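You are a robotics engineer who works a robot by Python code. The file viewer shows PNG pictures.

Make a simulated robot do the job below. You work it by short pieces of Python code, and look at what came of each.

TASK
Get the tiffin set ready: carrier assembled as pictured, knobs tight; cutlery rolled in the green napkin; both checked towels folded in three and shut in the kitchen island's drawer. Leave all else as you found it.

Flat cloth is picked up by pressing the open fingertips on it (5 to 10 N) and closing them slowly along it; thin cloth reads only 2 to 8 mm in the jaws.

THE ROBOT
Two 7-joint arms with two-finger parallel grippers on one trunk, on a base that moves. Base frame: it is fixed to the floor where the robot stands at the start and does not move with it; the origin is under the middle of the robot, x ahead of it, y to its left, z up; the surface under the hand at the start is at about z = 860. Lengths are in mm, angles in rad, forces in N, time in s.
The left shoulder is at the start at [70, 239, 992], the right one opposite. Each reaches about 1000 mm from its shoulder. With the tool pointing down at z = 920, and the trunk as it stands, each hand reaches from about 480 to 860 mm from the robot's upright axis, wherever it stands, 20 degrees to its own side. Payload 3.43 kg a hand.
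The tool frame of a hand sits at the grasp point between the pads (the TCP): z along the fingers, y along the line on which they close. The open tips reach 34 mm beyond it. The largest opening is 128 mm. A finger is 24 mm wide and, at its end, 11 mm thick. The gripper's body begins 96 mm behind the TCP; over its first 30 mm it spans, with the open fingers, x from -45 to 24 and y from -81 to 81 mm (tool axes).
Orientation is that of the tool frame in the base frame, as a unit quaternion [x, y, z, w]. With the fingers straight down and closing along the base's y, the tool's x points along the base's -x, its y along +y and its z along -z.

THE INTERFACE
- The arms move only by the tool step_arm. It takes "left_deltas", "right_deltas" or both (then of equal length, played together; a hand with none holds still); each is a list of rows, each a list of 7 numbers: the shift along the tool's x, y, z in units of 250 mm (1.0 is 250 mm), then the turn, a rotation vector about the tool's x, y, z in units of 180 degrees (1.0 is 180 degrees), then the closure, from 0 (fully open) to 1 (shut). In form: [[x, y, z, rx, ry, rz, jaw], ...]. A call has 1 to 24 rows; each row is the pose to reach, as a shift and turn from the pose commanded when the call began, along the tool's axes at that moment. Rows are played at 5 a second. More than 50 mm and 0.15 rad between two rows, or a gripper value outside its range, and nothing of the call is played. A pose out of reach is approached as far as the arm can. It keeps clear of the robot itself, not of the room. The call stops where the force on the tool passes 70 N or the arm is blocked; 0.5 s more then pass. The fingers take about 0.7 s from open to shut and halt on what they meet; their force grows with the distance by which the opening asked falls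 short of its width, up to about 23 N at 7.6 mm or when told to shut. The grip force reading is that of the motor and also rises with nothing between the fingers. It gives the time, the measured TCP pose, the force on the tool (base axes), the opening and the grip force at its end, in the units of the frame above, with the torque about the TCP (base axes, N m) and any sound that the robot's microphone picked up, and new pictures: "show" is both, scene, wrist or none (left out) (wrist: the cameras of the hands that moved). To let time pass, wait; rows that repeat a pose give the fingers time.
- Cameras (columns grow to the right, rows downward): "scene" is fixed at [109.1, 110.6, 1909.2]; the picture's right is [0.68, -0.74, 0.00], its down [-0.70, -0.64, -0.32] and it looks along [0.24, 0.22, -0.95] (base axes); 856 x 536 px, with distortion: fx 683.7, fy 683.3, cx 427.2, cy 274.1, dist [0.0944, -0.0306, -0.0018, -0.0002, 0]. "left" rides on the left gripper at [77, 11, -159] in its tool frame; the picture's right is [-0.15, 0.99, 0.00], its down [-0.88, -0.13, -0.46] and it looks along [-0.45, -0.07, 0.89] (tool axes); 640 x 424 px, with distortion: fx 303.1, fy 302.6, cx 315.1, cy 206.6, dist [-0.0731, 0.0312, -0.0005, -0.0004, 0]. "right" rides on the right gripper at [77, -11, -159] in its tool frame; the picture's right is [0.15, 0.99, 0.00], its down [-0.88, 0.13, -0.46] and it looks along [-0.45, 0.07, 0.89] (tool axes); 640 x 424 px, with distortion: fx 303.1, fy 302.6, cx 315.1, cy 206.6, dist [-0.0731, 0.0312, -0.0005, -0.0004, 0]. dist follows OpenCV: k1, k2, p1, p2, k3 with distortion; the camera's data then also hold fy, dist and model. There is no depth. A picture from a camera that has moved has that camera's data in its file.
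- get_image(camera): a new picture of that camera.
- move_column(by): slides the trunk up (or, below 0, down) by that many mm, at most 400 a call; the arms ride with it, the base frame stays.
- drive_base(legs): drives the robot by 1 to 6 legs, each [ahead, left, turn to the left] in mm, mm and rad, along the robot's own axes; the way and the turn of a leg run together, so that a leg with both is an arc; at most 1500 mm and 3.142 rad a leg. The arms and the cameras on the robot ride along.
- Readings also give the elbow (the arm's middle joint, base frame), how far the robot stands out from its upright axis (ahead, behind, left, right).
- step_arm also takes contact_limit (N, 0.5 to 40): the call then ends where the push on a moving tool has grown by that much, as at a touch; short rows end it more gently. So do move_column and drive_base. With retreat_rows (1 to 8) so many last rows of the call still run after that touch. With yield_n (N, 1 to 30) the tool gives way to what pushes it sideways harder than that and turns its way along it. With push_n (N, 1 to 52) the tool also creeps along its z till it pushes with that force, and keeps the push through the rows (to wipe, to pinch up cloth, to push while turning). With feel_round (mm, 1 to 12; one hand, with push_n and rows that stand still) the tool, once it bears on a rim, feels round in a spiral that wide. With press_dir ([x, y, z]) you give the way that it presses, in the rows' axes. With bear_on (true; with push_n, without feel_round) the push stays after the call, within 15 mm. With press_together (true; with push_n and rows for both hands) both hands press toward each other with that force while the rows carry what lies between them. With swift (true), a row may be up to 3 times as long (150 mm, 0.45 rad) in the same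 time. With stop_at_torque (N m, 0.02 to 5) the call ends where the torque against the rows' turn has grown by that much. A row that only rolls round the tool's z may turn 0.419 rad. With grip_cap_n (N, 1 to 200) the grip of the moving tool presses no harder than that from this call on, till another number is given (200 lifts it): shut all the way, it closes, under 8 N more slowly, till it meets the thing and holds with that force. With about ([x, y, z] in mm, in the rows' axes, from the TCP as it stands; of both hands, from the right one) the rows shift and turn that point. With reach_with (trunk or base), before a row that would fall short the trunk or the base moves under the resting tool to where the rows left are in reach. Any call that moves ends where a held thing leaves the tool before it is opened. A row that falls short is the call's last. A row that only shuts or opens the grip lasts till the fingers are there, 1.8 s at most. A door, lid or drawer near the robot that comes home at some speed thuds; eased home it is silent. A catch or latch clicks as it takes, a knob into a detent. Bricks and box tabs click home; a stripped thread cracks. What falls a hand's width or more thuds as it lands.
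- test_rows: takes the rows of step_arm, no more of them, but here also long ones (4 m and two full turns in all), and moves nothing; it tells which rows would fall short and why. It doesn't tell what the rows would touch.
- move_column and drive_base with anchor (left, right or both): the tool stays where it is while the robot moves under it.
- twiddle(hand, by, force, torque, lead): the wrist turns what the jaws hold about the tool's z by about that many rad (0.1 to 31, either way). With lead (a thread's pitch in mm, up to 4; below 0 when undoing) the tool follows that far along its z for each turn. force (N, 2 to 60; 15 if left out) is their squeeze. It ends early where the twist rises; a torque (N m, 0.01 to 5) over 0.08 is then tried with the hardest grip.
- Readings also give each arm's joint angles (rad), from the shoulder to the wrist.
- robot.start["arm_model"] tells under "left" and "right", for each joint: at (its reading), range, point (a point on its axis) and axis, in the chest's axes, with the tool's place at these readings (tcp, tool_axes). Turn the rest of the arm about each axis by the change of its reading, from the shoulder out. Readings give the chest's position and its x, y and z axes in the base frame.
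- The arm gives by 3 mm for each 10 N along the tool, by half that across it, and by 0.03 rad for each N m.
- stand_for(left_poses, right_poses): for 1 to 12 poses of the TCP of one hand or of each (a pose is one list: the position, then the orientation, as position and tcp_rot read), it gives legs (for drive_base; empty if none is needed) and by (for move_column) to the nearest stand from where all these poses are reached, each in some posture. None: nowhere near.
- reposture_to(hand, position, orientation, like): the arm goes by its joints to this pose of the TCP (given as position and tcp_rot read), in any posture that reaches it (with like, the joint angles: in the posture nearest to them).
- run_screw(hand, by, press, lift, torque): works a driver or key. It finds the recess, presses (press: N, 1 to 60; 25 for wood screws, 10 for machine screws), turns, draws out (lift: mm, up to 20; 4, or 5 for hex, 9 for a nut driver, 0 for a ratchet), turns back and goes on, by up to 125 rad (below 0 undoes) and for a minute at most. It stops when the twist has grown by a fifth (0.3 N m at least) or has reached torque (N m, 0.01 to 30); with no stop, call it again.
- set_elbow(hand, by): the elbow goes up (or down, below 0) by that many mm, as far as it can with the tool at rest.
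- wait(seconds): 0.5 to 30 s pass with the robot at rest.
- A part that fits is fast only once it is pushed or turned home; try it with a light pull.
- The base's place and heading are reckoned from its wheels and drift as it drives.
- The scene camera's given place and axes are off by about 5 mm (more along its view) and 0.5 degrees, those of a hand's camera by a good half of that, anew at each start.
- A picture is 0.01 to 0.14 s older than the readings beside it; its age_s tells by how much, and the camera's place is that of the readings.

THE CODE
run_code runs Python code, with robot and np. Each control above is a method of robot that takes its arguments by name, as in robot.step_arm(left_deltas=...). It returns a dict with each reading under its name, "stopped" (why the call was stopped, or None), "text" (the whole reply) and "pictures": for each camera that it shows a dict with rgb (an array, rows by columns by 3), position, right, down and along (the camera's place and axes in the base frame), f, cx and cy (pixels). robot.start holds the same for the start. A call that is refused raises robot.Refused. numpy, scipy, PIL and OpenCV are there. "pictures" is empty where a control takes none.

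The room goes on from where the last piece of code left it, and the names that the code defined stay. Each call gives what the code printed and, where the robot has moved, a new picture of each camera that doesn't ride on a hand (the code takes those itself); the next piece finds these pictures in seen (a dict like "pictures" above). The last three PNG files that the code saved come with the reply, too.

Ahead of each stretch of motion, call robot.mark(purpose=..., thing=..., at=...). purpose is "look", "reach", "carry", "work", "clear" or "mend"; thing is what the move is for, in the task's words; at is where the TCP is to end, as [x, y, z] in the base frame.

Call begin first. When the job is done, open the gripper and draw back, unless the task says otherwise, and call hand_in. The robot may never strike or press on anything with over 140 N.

Request:
begin()

```text
The code runs in /workdir/runs/start0.
clock: 0.0
left_position: [491.1, 505.8, 1094.8]
left_tcp_rot: [0.0, 1.0, -0.001, 0.0]
left_wrist_force: [0.0, 0.0, 0.0]
left_ft_torque: [0.0, 0.0, 0.0]
left_opening: 128.0
left_grasp_force: 0.0
left_joint angles: [2.747, 1.019, -2.328, 1.531, 2.091, -1.901, 0.374]
left_elbow: [185.0, 592.0, 1209.0]
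right_position: [615.8, 19.0, 1076.9]
right_tcp_rot: [0.0, 1.0, 0.0, -0.001]
right_wrist_force: [0.0, 0.0, 0.0]
right_ft_torque: [0.0, 0.0, 0.0]
right_opening: 128.0
right_grasp_force: 0.1
right_joint angles: [2.238, 0.096, -1.819, 1.141, -0.902, 1.702, -2.136]
right_elbow: [413.0, -249.0, 1251.0]
trunk travel left (down, up): [-472.0, 468.0]
robot x, y, heading: [0.8, -1.7, -0.004]
stands out: [670.0, 300.0, 680.0, 330.0]
chest position: [3.6, 1.9, 991.2]
chest axes: [[1.0, 0.0, -0.0036], [0.0, 1.0, -0.0019], [0.0036, 0.0019, 1.0]]
at 0 s; pictures: scene
```

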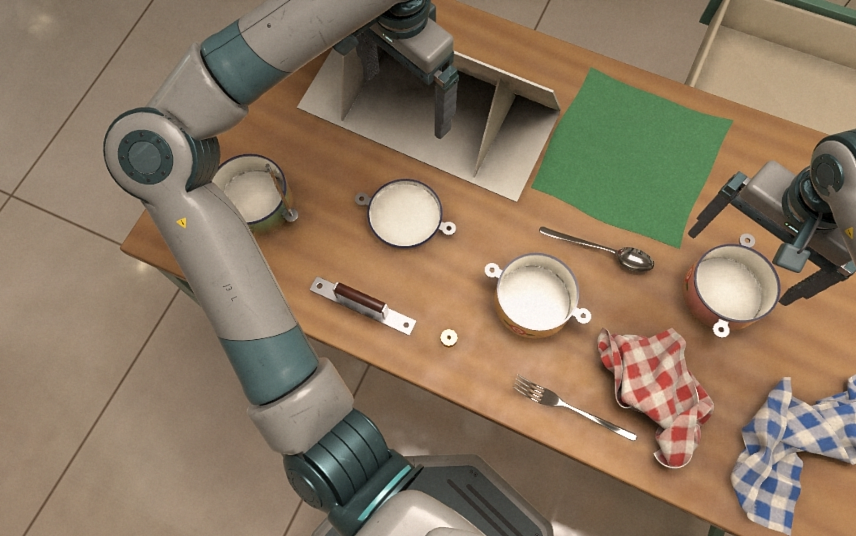

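```python
import os, json
from PIL import Image
print(os.getcwd(), os.listdir('.'))
print({k:(v if k not in('pictures',) else list(v)) for k,v in robot.start.items()})
print([m for m in dir(robot) if not m.startswith('_')])
for c in ['scene','left','right']:
    r=robot.get_image(camera=c)
    p=r['pictures'][c]
    print(c,{k:v for k,v in p.items() if k!='rgb'})
    im=Image.fromarray(p['rgb']); im.resize((im.width*2,im.height*2),Image.LANCZOS).save(f'{c}0.png')
```

```text
/workdir/runs/start0 ['now.json', '.link', '.new', '.mark', '.shown', 'printed.txt', 'pics']
{'stopped': None, 'text': 'clock: 0.0\nleft_position: [491.1, 505.8, 1094.8]\nleft_tcp_rot: [0.0, 1.0, -0.001, 0.0]\nleft_wrist_force: [0.0, 0.0, 0.0]\nleft_ft_torque: [0.0, 0.0, 0.0]\nleft_opening: 128.0\nleft_grasp_force: 0.0\nleft_joint angles: [2.747, 1.019, -2.328, 1.531, 2.091, -1.901, 0.374]\nleft_elbow: [185.0, 592.0, 1209.0]\nright_position: [615.8, 19.0, 1076.9]\nright_tcp_rot: [0.0, 1.0, 0.0, -0.001]\nright_wrist_force: [0.0, 0.0, 0.0]\nright_ft_torque: [0.0, 0.0, 0.0]\nright_opening: 128.0\nright_grasp_force: 0.1\nright_joint angles: [2.238, 0.096, -1.819, 1.141, -0.902, 1.702, -2.136]\nright_elbow: [413.0, -249.0, 1251.0]\ntrunk travel left (down, up): [-472.0, 468.0]\nrobot x, y, heading: [0.8, -1.7, -0.004]\nstands out: [670.0, 300.0, 680.0, 330.0]\nchest position: [3.6, 1.9, 991.2]\nchest axes: [[1.0, 0.0, -0.0036], [0.0, 1.0, -0.0019], [0.0036, 0.0019, 1.0]]', 'clock': 0.0, 'left_position': [491.1, 505.8, 1094.8], 'left_tcp_rot': [0.0, 1.0, -0.001, 0.0], 'left_wrist_force': [0.0, 0.0, 0.0], 'left_ft_torque': [0.0, 0.0, 0.0], 'left_opening': 128.0, 'left_grasp_force': 0.0, 'left_joint angles': [2.747, 1.019, -2.328, 1.531, 2.091, -1.901, 0.374], 'left_elbow': [185.0, 592.0, 1209.0], 'right_position':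 [615.8, 19.0, 1076.9], 'right_tcp_rot': [0.0, 1.0, 0.0, -0.001], 'right_wrist_force': [0.0, 0.0, 0.0], 'right_ft_torque': [0.0, 0.0, 0.0], 'right_opening': 128.0, 'right_grasp_force': 0.1, 'right_joint angles': [2.238, 0.096, -1.819, 1.141, -0.902, 1.702, -2.136], 'right_elbow': [413.0, -249.0, 1251.0], 'trunk travel left (down, up)': [-472.0, 468.0], 'robot x, y, heading': [0.8, -1.7, -0.004], 'stands out': [670.0, 300.0, 680.0, 330.0], 'chest position': [3.6, 1.9, 991.2], 'chest axes': [[1.0, 0.0, -0.0036], [0.0, 1.0, -0.0019], [0.0036, 0.0019, 1.0]], 'pictures': ['scene', 'right', 'left'], 'arm_model': {'left': {'at': [2.74715, 1.01927, -2.32862, 1.53118, 2.09056, -1.90014, 0.37437], 'range': [[-1.15192, 2.96706], [-0.40143, 2.56563], [-2.56563, 2.56563], [0.03491, 2.51327], [-2.86234, 2.86234], [-2.00713, 2.00713], [-3.00197, 3.00197]], 'point': [[66.4, 161.4, 0.9], [66.4, 237.5, 1.1], [92.0, 346.9, 63.5], [180.3, 589.6, 219.4], [280.3, 580.5, 270.2], [481.4, 501.0, 345.4], [481.8, 501.2, 290.4]], 'axis': [[0.0, -1.0, -0.0019], [-0.9246, -0.0007, 0.381], [-0.1996, -0.8508, -0.4861], [0.4485, 0.3617, -0.8173], [-0.8784, 0.3471, -0.3285], [-0.3658, -0.9307, -0.005], [-0.0069, -0.0027, 1.0]], 'slides': [False, False, False, False, False, False, False], 'tcp': [483.0, 501.6, 109.4], 'tool_axes': [[-1.0, 0.0003, -0.0069], [0.0003, 1.0, 0.0027], [0.0069, 0.0027, -1.0]]}, 'right': {'at': [2.23699, 0.09652, -1.81881, 1.14127, -0.90199, 1.70187, -2.13576], 'range': [[-1.15192, 2.96706], [-0.40143, 2.56563], [-2.56563, 2.56563], [0.03491, 2.51327], [-2.86234, 2.86234], [-2.00713, 2.00713], [-3.00197, 3.00197]], 'point': [[66.4, -165.2, 0.3], [66.4, -241.3, 0.1], [166.7, -253.9, 79.5], [408.0, -251.6, 260.4], [485.2, -177.5, 295.3], [606.5, 14.1, 326.6], [606.9, 14.3, 271.6]],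 'axis': [[0.0, -1.0, -0.0019], [0.6208, 0.0015, -0.784], [0.7803, -0.0975, 0.6177], [-0.5833, 0.2428, 0.7751], [0.53, 0.8369, 0.1367], [-0.8446, 0.5354, -0.0032], [0.006, 0.0034, -1.0]], 'slides': [False, False, False, False, False, False, False], 'tcp': [608.0, 14.9, 90.6], 'tool_axes': [[-1.0, 0.0, -0.006], [0.0, 1.0, 0.0034], [0.006, 0.0034, -1.0]]}}}
['Refused', 'start']
scene {'position': array([ 109.1,  110.6, 1909.2]), 'right': array([ 0.6774, -0.7356,  0.    ]), 'down': array([-0.6966, -0.6415, -0.3212]), 'along': array([ 0.2363,  0.2176, -0.947 ]), 'f': 683.7, 'cx': 427.2, 'cy': 274.1, 'fy': 683.3, 'dist': array([ 0.0944, -0.0306, -0.0018, -0.0002,  0.    ]), 'model': 'radial', 'age_s': 0.032}
left {'position': array([ 413.5,  517.4, 1253.5]), 'right': array([ 0.1467,  0.9892, -0.0018]), 'down': array([ 0.8807, -0.1297,  0.4556]), 'along': array([ 0.4505, -0.0684, -0.8901]), 'f': 303.1, 'cx': 315.1, 'cy': 206.6, 'fy': 302.6, 'dist': array([-0.0731,  0.0312, -0.0005, -0.0004,  0.    ]), 'model': 'radial', 'age_s': 0.04}
right {'position': array([ 540.1,    7.7, 1235.5]), 'right': array([-1.464e-01,  9.892e-01, -9.000e-04]), 'down': array([0.8812, 0.1309, 0.4542]), 'along': array([ 0.4495,  0.0656, -0.8908]), 'f': 303.1, 'cx': 315.1, 'cy': 206.6, 'fy': 302.6, 'dist': array([-0.0731,  0.0312, -0.0005, -0.0004,  0.    ]), 'model': 'radial', 'age_s': 0.027}
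at 0 s; pictures: scene0.png, left0.png, right0.png
```

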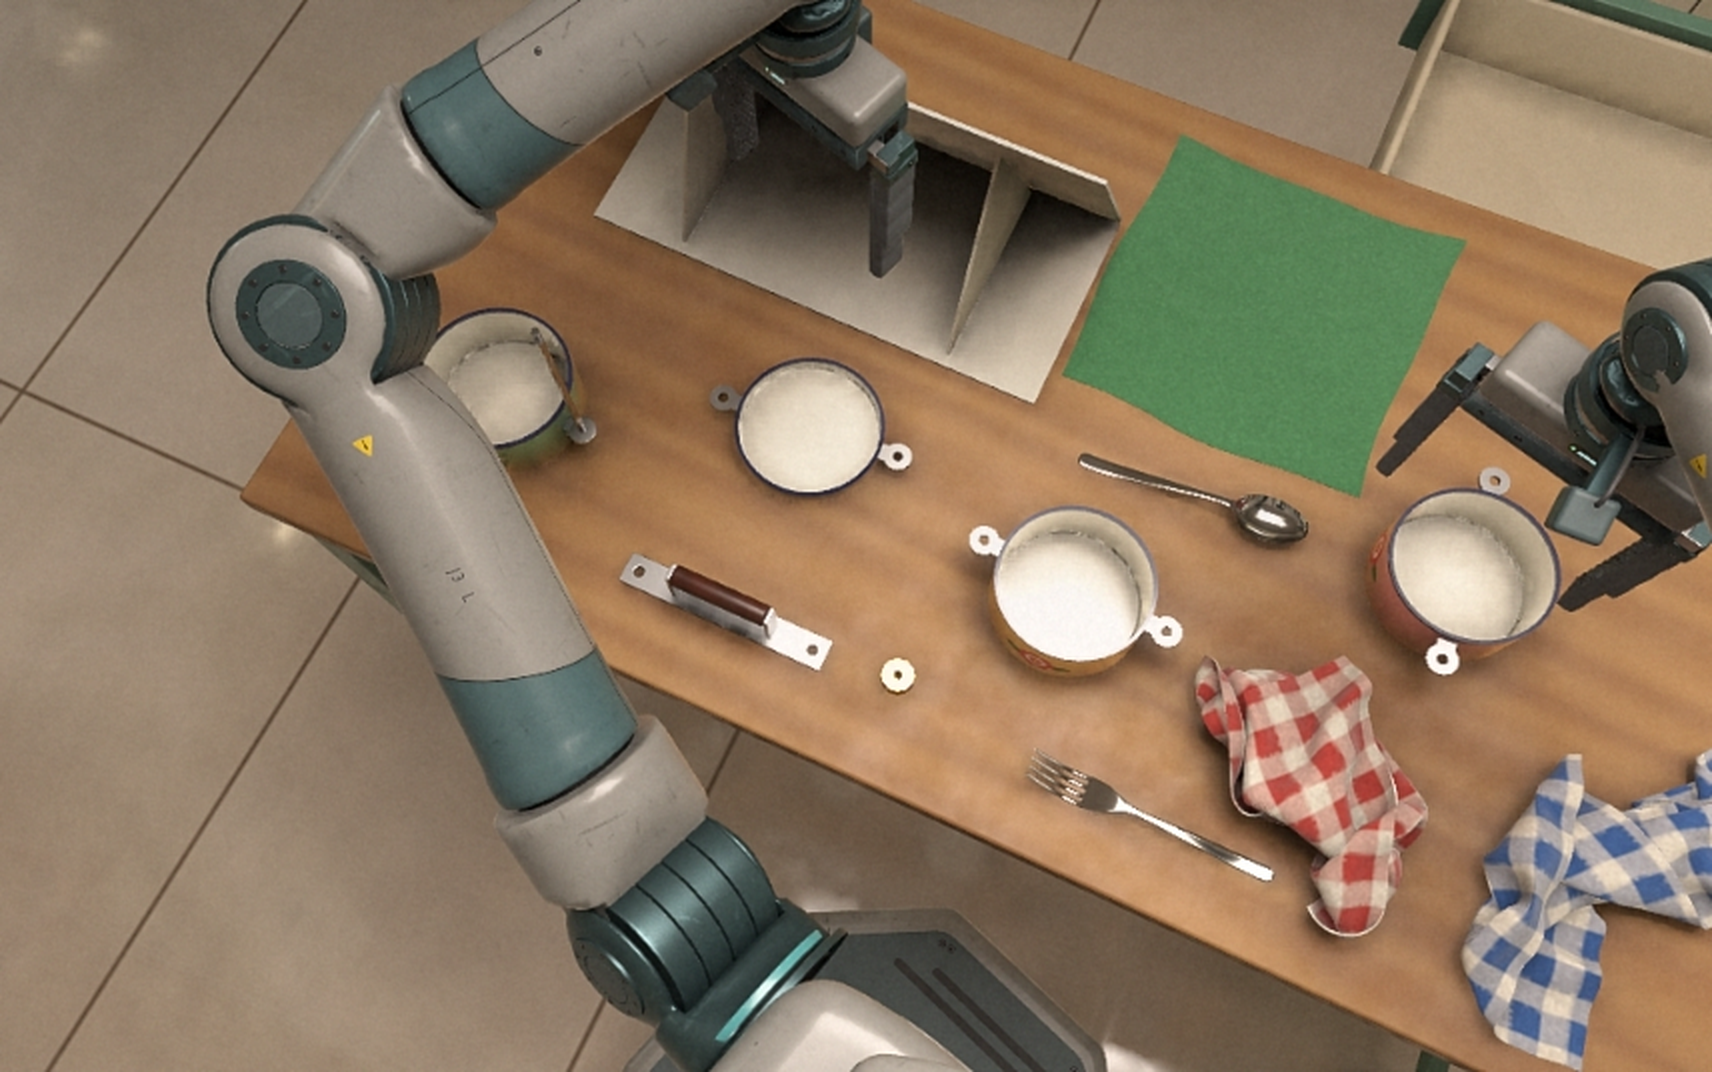

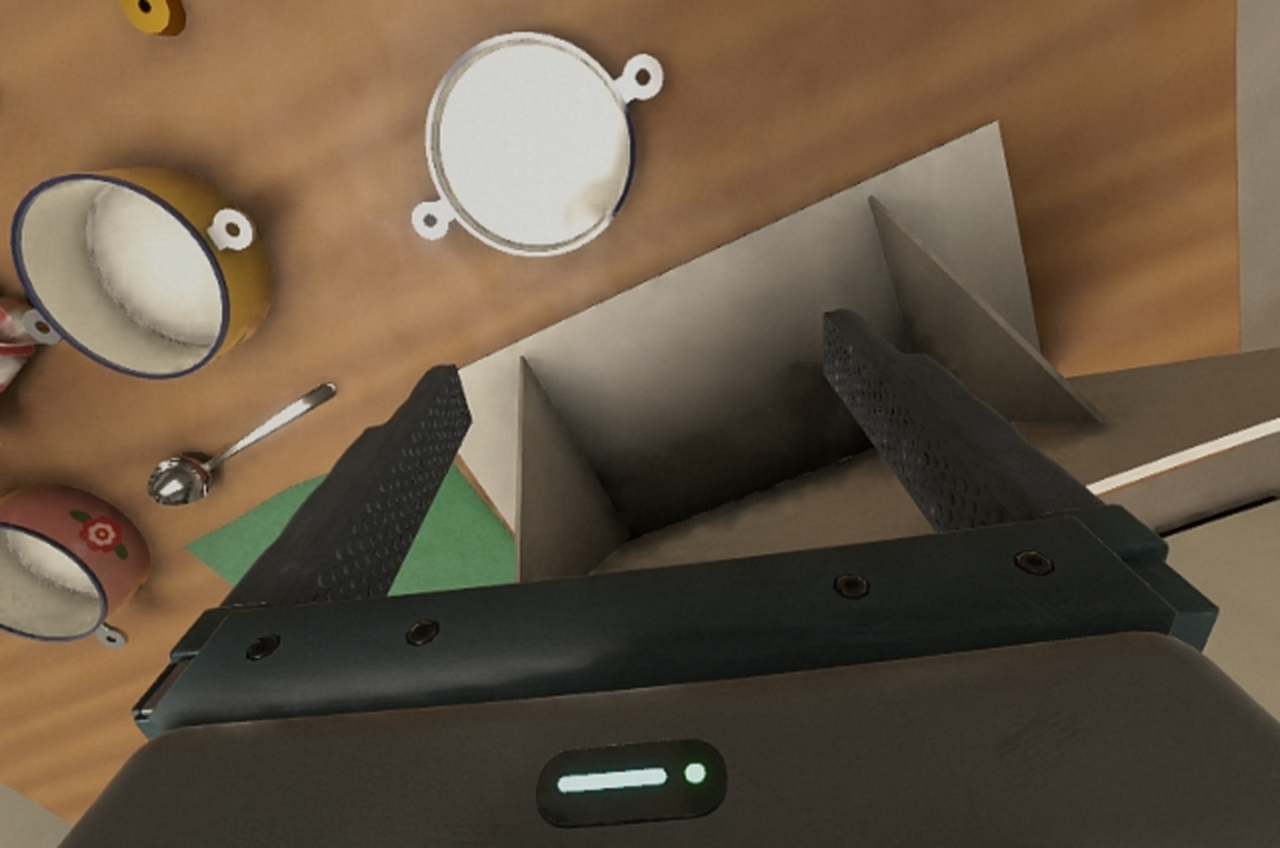

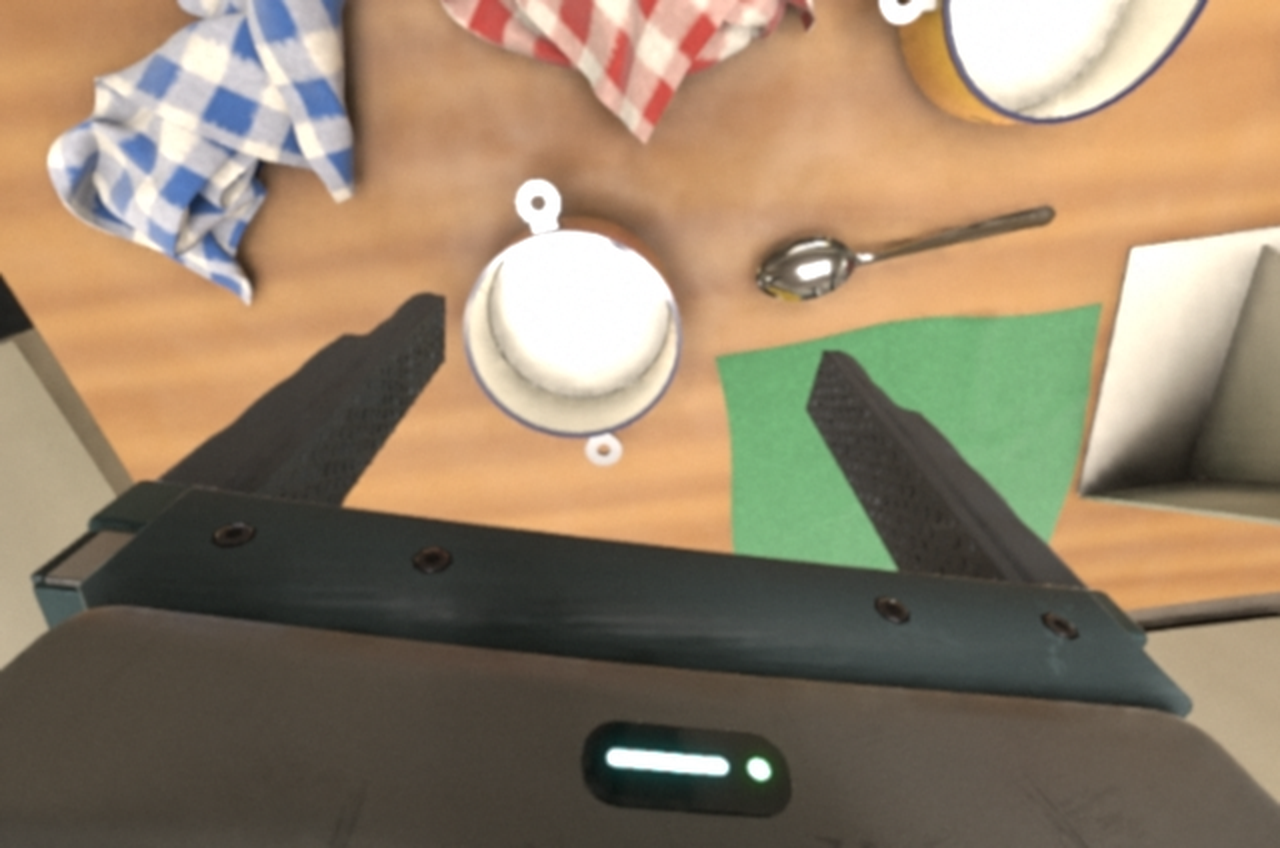

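```python
import cv2
from scipy.spatial.transform import Rotation as Rot
def cam_K(p):
    return np.array([[p['f'],0,p['cx']],[0,p.get('fy',p['f']),p['cy']],[0,0,1.]]), np.array(p['dist'],float)
def cam_R(p):
    M=np.array([p['right'],p['down'],p['along']],float)
    U,S,Vt=np.linalg.svd(M); return U@Vt
def ray(p,uv):
    K,d=cam_K(p)
    uv=np.array(uv,float).reshape(-1,1,2)
    n=cv2.undistortPointsIter(uv,K,d,None,None,(cv2.TERM_CRITERIA_COUNT|cv2.TERM_CRITERIA_EPS,50,1e-9)).reshape(-1,2)
    v=np.c_[n,np.ones(len(n))]@cam_R(p)
    return v/np.linalg.norm(v,axis=1,keepdims=True)
def onz(p,uv,z):
    v=ray(p,uv); o=np.array(p['position'],float)
    t=(z-o[2])/v[:,2]
    r=o+v*t[:,None]
    return r[0] if np.ndim(uv)==1 else r
def proj(p,X):
    X=np.array(X,float); one=X.ndim==1; X=X.reshape(-1,3)
    K,d=cam_K(p)
    c=(X-np.array(p['position']))@cam_R(p).T
    x=c[:,0]/c[:,2]; y=c[:,1]/c[:,2]; r2=x*x+y*y
    k=1+d[0]*r2+d[1]*r2*r2+d[4]*r2**3
    xd=x*k+2*d[2]*x*y+d[3]*(r2+2*x*x); yd=y*k+d[2]*(r2+2*y*y)+2*d[3]*x*y
    uv=np.c_[K[0,0]*xd+K[0,2],K[1,1]*yd+K[1,2]]
    uv[(c[:,2]<=1)|(r2>2.6)]=-1e4
    return uv[0] if one else uv
def tri(obs):
    A=np.zeros((3,3));b=np.zeros(3);L=[]
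    for p,uv in obs:
        v=ray(p,uv)[0];o=np.array(p['position'],float);M=np.eye(3)-np.outer(v,v);A+=M;b+=M@o;L.append((M,o))
    X=np.linalg.solve(A,b)
    return X,[round(float(np.linalg.norm(M@(X-o))),2) for M,o in L]
def ortho(p,z,x0,x1,y0,y1,s=1.0,grid=50,name=None):
    # picture up = +x, picture left = +y
    H=int((x1-x0)*s);W=int((y1-y0)*s)
    xs=x1-(np.arange(H)+.5)/s; ys=y1-(np.arange(W)+.5)/s
    Y,X=np.meshgrid(ys,xs)
    uv=proj(p,np.c_[X.ravel(),Y.ravel(),np.full(X.size,z)]).astype(np.float32)
    im=cv2.remap(p['rgb'],uv[:,0].reshape(H,W),uv[:,1].reshape(H,W),cv2.INTER_CUBIC).copy()
    if grid:
        ov=im.copy()
        for x in range(int(np.ceil(x0/grid))*grid,int(x1)+1,grid):
            r=int((x1-x)*s);cv2.line(ov,(0,r),(W,r),(0,255,255),1)
        for y in range(int(np.ceil(y0/grid))*grid,int(y1)+1,grid):
            c=int((y1-y)*s);cv2.line(ov,(c,0),(c,H),(0,255,255),1)
        im=cv2.addWeighted(im,.75,ov,.25,0)
        for x in range(int(np.ceil(x0/grid))*grid,int(x1)+1,grid):
            cv2.putText(im,str(x),(2,int((x1-x)*s)-2),0,.4,(255,255,0),1)
        for y in range(int(np.ceil(y0/grid))*grid,int(y1)+1,grid):
            cv2.putText(im,str(y),(int((y1-y)*s)+2,12),0,.4,(255,255,0),1)
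    if name: Image.fromarray(im).save(name)
    return im
def crop(p,u0,v0,u1,v1,s,name=None,ticks=10):
    im=cv2.resize(p['rgb'][v0:v1,u0:u1],None,fx=s,fy=s,interpolation=cv2.INTER_CUBIC).copy()
    if ticks:
        for u in range(int(np.ceil(u0/ticks))*ticks,u1,ticks):
            c=int((u-u0+.5)*s);cv2.line(im,(c,0),(c,6),(0,255,255),1)
            if u%(2*ticks)==0: cv2.putText(im,str(u),(c-10,18),0,.38,(0,255,255),1)
        for v in range(int(np.ceil(v0/ticks))*ticks,v1,ticks):
            c=int((v-v0+.5)*s);cv2.line(im,(0,c),(6,c),(0,255,255),1)
            if v%(2*ticks)==0: cv2.putText(im,str(v),(8,c+4),0,.38,(0,255,255),1)
    if name: Image.fromarray(im).save(name)
    return im
def pic(c): return robot.get_image(camera=c)['pictures'][c]
S0=pic('scene');L0=pic('left');R0=pic('right')
ortho(S0,860,-200,1200,-500,1000,1.0,100,'o.png')
for n,uv in dict(corner=(122,248),near=(740,535),far1=(445,0),far2=(826,131)).items(): print(n,onz(S0,uv,860).round())
ortho(R0,860,200,1200,-700,700,1.0,100,'o2.png')
ortho(L0,860,0,1200,-100,1300,1.0,100,'o3.png')
```

```text
corner [ 70. 744. 860.]
near [ 383. -233.  860.]
far1 [785. 689. 860.]
far2 [1014.   29.  860.]
at 0 s; pictures: o.png, o2.png, o3.png
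```

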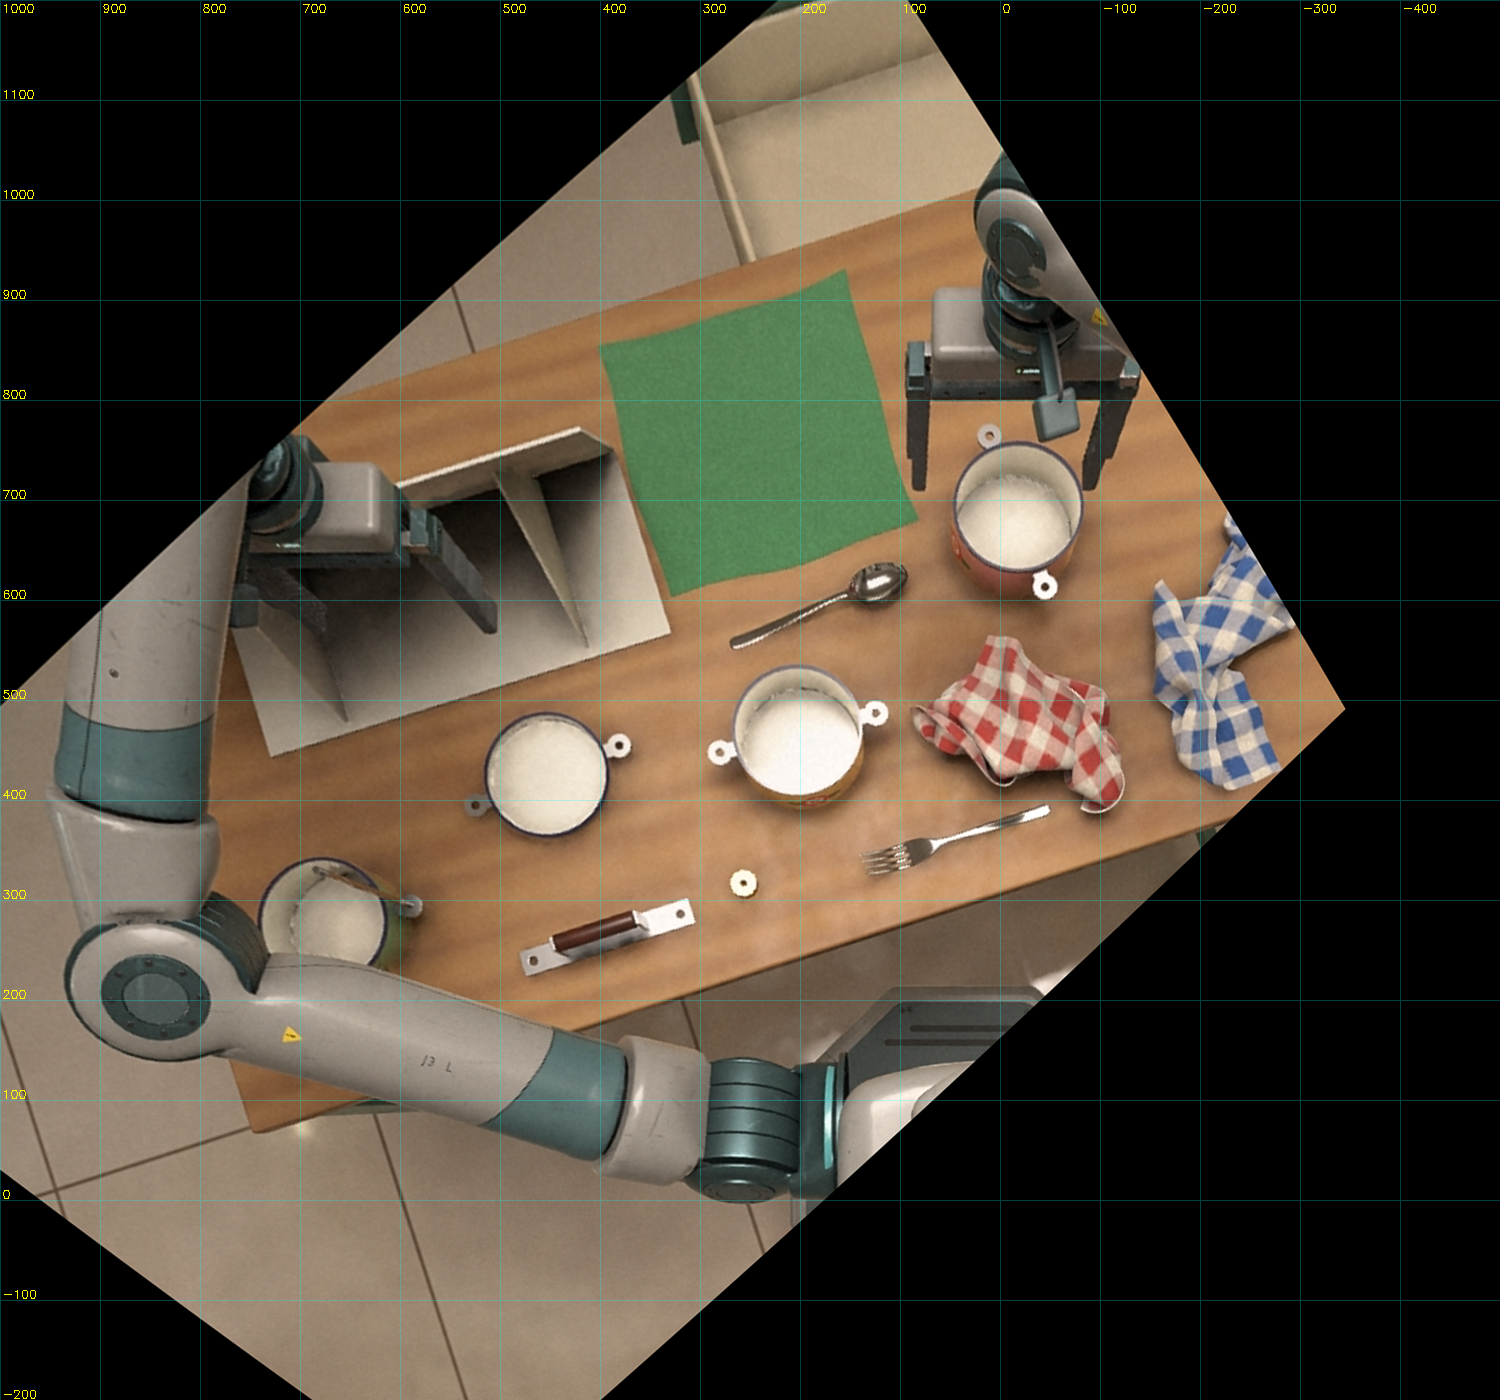

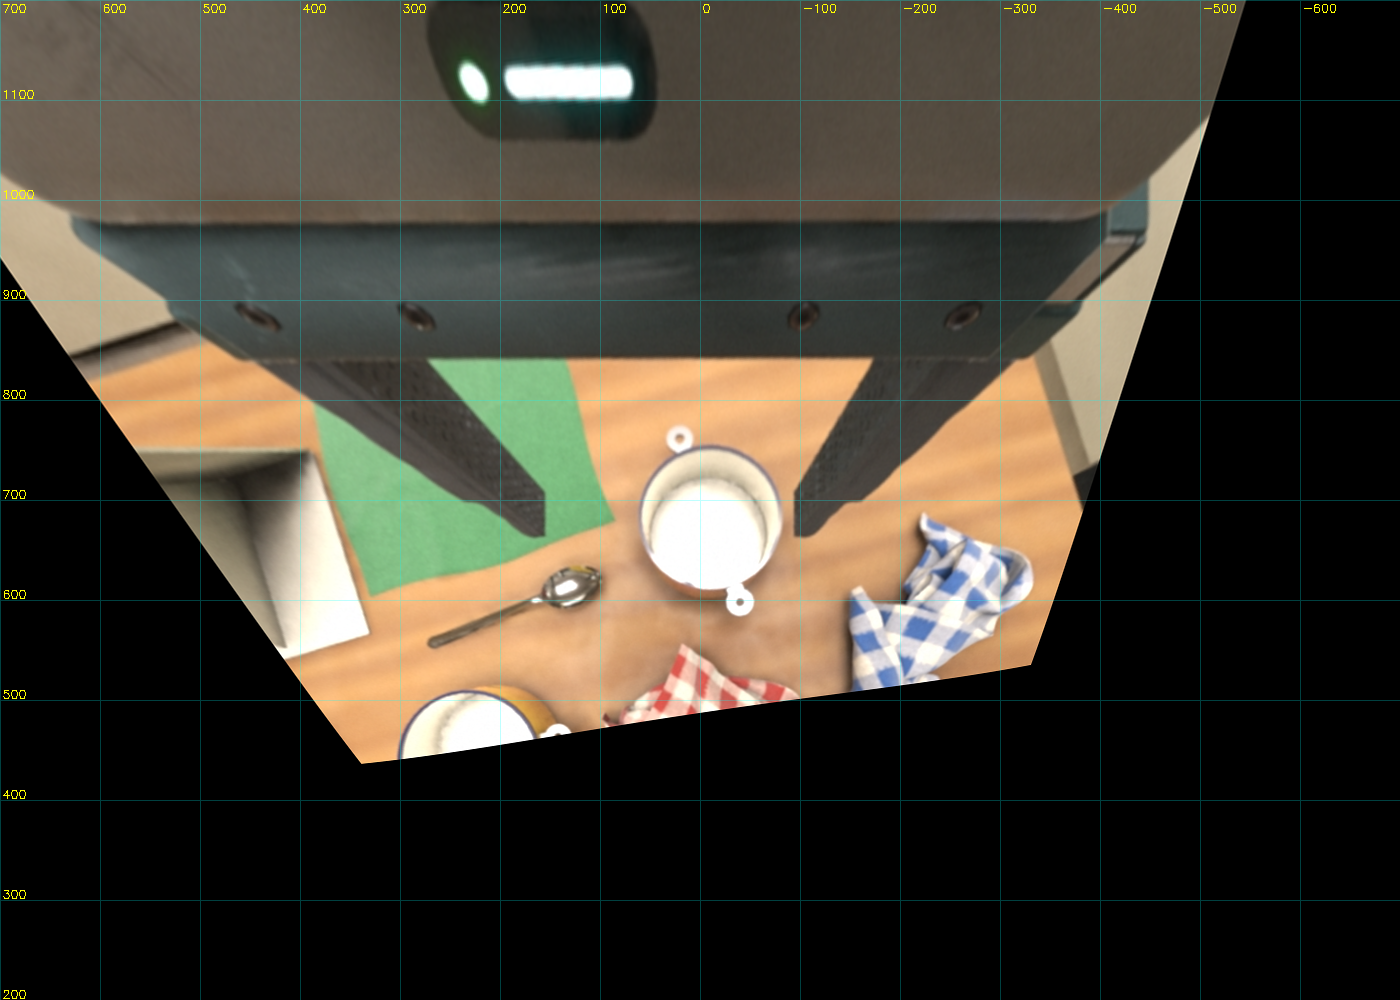

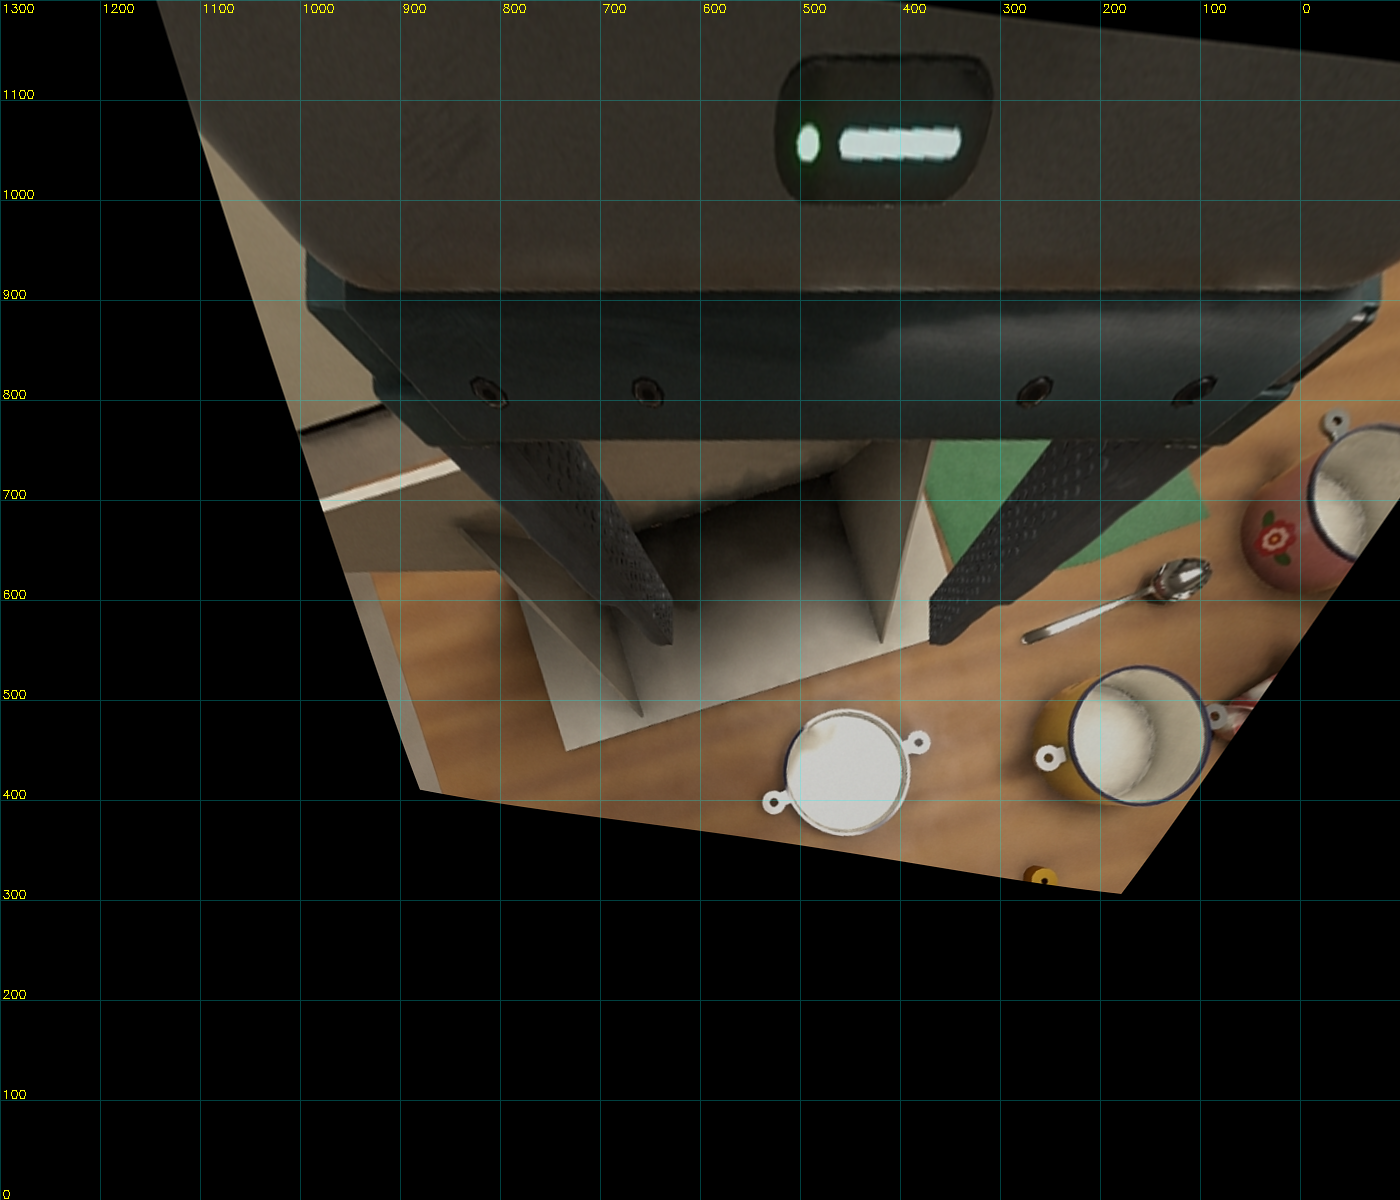

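```python
TH=np.arctan2(0.305,0.952)
def nt(X):
    X=np.array(X,float);c,s=np.cos(TH),np.sin(TH)
    return np.stack([c*X[...,0]+s*X[...,1],-s*X[...,0]+c*X[...,1],X[...,2]],-1)
def xy(N):
    N=np.array(N,float);c,s=np.cos(TH),np.sin(TH)
    return np.stack([c*N[...,0]-s*N[...,1],s*N[...,0]+c*N[...,1],N[...,2]],-1)
for n,p,uv in [('wallR1',R0,(572,313)),('wallR2',R0,(639,304)),('wallL1',L0,(585,266)),('wallL2',L0,(637,248)),('dark',R0,(8,160))]:
    print(n,nt(onz(p,uv,0)).round())
for n,p,uv in [('rightedge',R0,(2,140)),('rightedge',R0,(64,240)),('leftedge',L0,(618,2)),('leftedge',L0,(620,170)),('far',R0,(570,303)),('far',S0,(826,131)),('far',S0,(445,0))]:
    print(n,nt(onz(p,uv,860)).round())
crop(S0,180,120,340,260,7,'c1.png')
crop(S0,280,0,600,220,4,'c2.png')
crop(S0,660,0,856,160,6,'c3.png')
```

```text
wallR1 [2076. 1114.    0.]
wallR2 [2065. 1480.    0.]
wallL1 [2094. 1232.    0.]
wallL2 [2088. 1485.    0.]
dark [  691. -1562.     0.]
rightedge [ 544. -575.  860.]
rightedge [ 700. -579.  860.]
leftedge [651. 693. 860.]
leftedge [872. 694. 860.]
far [964. 219. 860.]
far [ 975. -282.  860.]
far [958. 416. 860.]
at 0 s; pictures: c1.png, c2.png, c3.png
```

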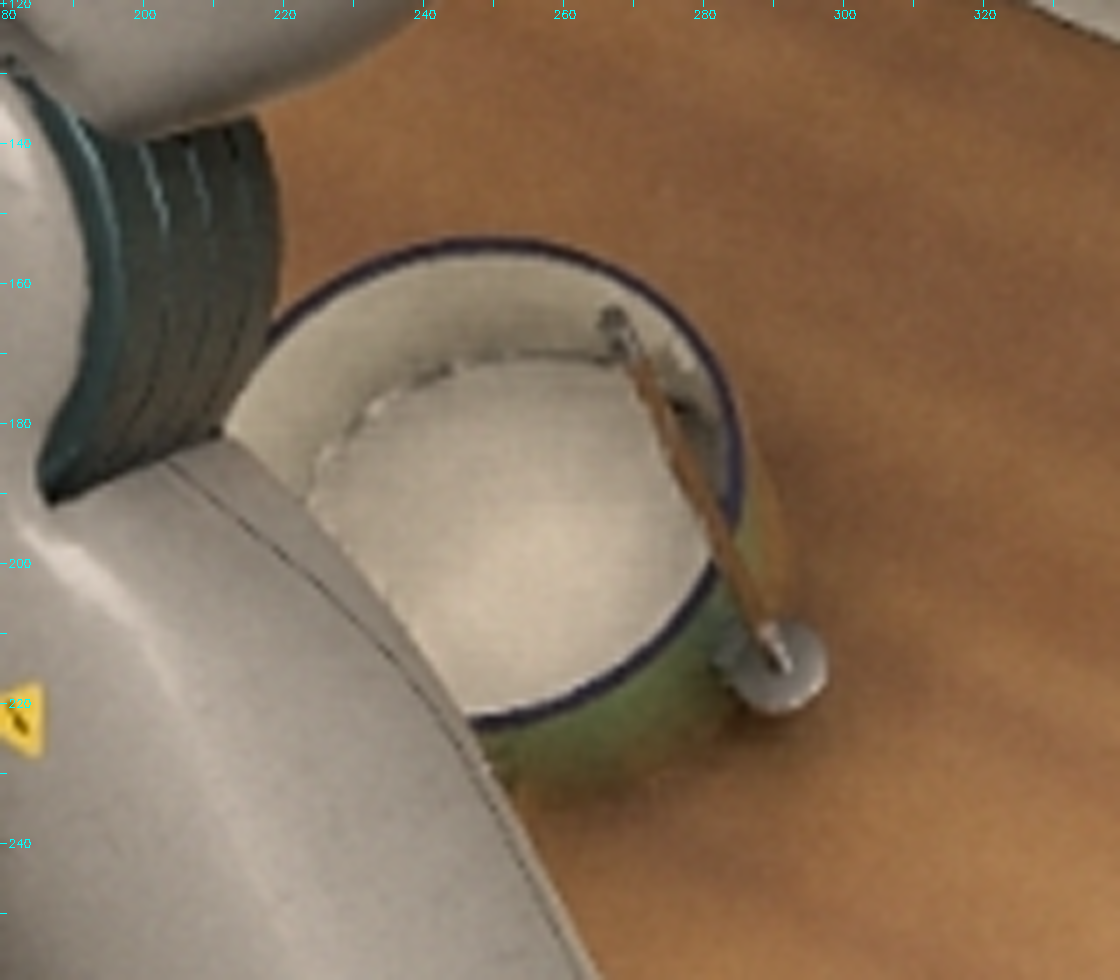

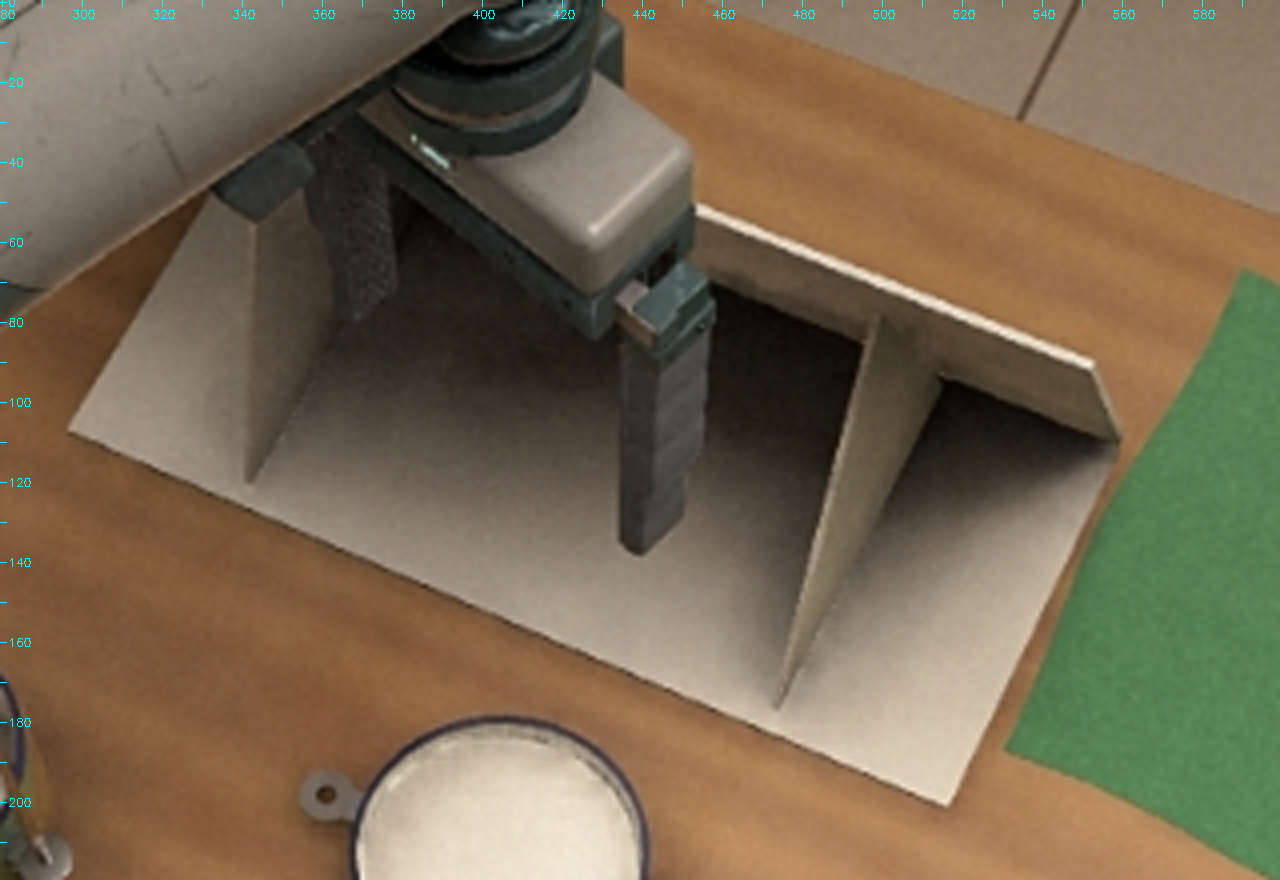

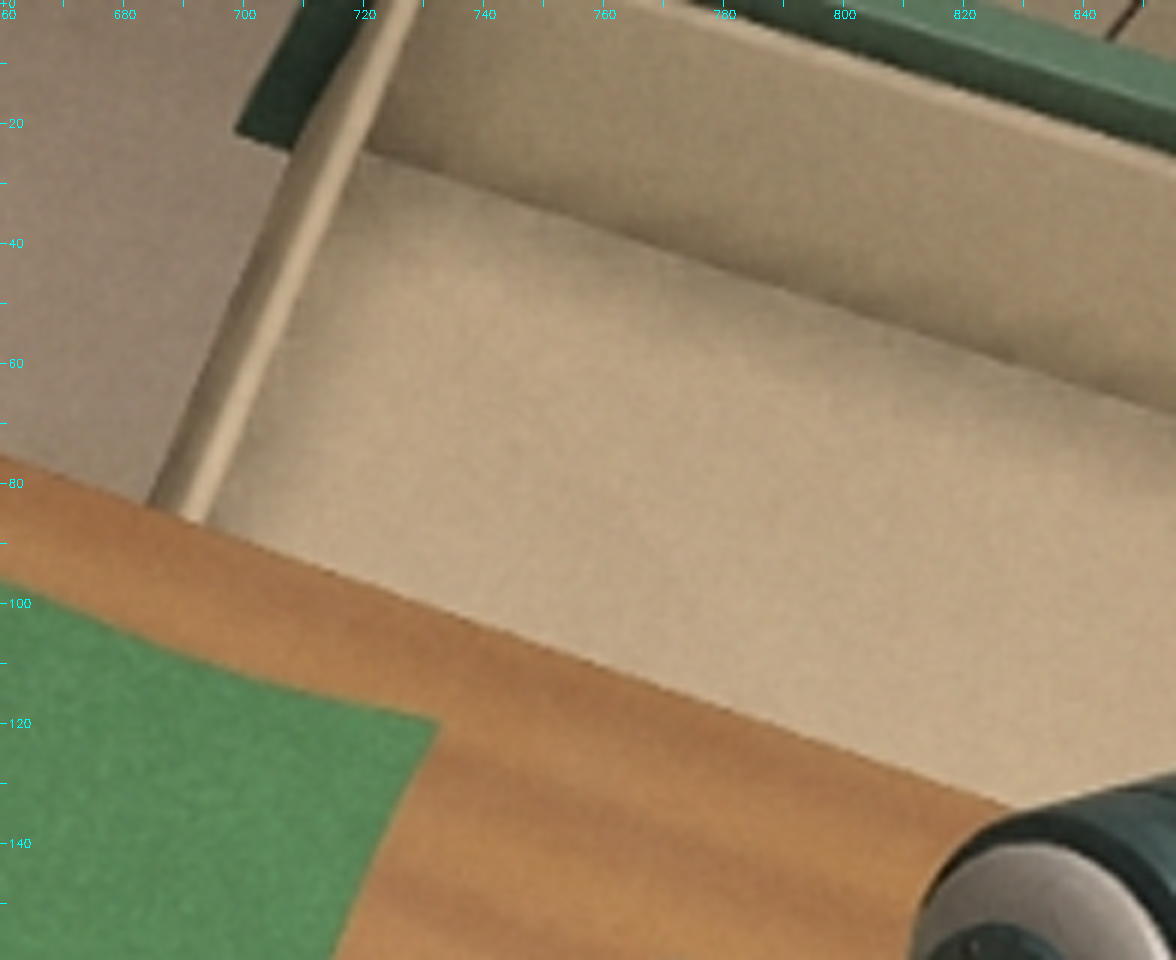

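```python
for z in range(960,1120,20):
    print(z, nt(onz(S0,(552,90),z)).round(), nt(onz(S0,(460,53),z)).round(), nt(onz(L0,(548,244),z)).round(), nt(onz(L0,(636,211),z)).round())
for uv in [(297,107),(517,200),(559,109)]: print('base',nt(onz(S0,uv,862)).round())
for z in (860,870,880): print('foot',onz(S0,(291,215),z).round(1))
for z in range(1020,1160,20): print('tip',onz(S0,(267,166),z).round(1))
print('yellow earL',tri([(S0,(492.2,270.2)),(L0,(115.8,114.7))]))
print('yellow earR',tri([(S0,(583,315.7)),(L0,(20,163))]))
print('red ear far',tri([(S0,(747.2,240.3)),(R0,(301.5,225)),(L0,(56,318))]))
print('red ear near',tri([(S0,(721,329.3)),(R0,(269,101.2))]))
print('lid earL',tri([(S0,(361,198.3)),(L0,(321,38.3))]))
print('lid earR',tri([(S0,(448.6,228)),(L0,(215,110))]))
print('knob',tri([(S0,(448.8,337.3)),(L0,(72.2,3))]))
```

```text
960 [795. 157. 960.] [797. 319. 960.] [855. 529. 960.] [853. 627. 960.]
980 [781. 155. 980.] [783. 314. 980.] [835. 518. 980.] [833. 609. 980.]
1000 [ 767.  154. 1000.] [ 769.  308. 1000.] [ 814.  507. 1000.] [ 812.  591. 1000.]
1020 [ 753.  152. 1020.] [ 755.  303. 1020.] [ 793.  496. 1020.] [ 792.  574. 1020.]
1040 [ 739.  150. 1040.] [ 741.  298. 1040.] [ 773.  485. 1040.] [ 771.  556. 1040.]
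1060 [ 726.  148. 1060.] [ 727.  293. 1060.] [ 752.  474. 1060.] [ 751.  538. 1060.]
1080 [ 712.  147. 1080.] [ 713.  288. 1080.] [ 731.  463. 1080.] [ 730.  520. 1080.]
1100 [ 698.  145. 1100.] [ 700.  282. 1100.] [ 711.  452. 1100.] [ 709.  503. 1100.]
base [644. 557. 862.]
base [642. 140. 862.]
base [832. 141. 862.]
foot [293.9 588.3 860. ]
foot [292.1 583.8 870. ]
foot [290.3 579.2 880. ]
tip [ 295.6  595.7 1020. ]
tip [ 291.4  584.8 1040. ]
tip [ 287.2  573.9 1060. ]
tip [ 283.  563. 1080.]
tip [ 278.8  552.1 1100. ]
tip [ 274.6  541.2 1120. ]
tip [ 270.4  530.3 1140. ]
yellow earL (array([438.5473217 , 273.18311648, 891.72615873]), [1.53, 1.53])
yellow earR (array([475.71105769, 122.79435263, 894.40121403]), [1.51, 1.51])
red ear far (array([741.65119894,  16.53206072, 895.98675835]), [3.3, 2.83, 1.52])
red ear near (array([590.72264632, -36.1615562 , 906.63289721]), [2.45, 2.45])
lid earL (array([396.83922604, 526.58900423, 853.52098669]), [0.78, 0.78])
lid earR (array([456.86743271, 380.89802431, 856.10476393]), [1.32, 1.32])
knob (array([317.93874857, 255.34541687, 858.77036892]), [1.09, 1.09])
at 0 s; pictures: none, as the robot has not moved
```

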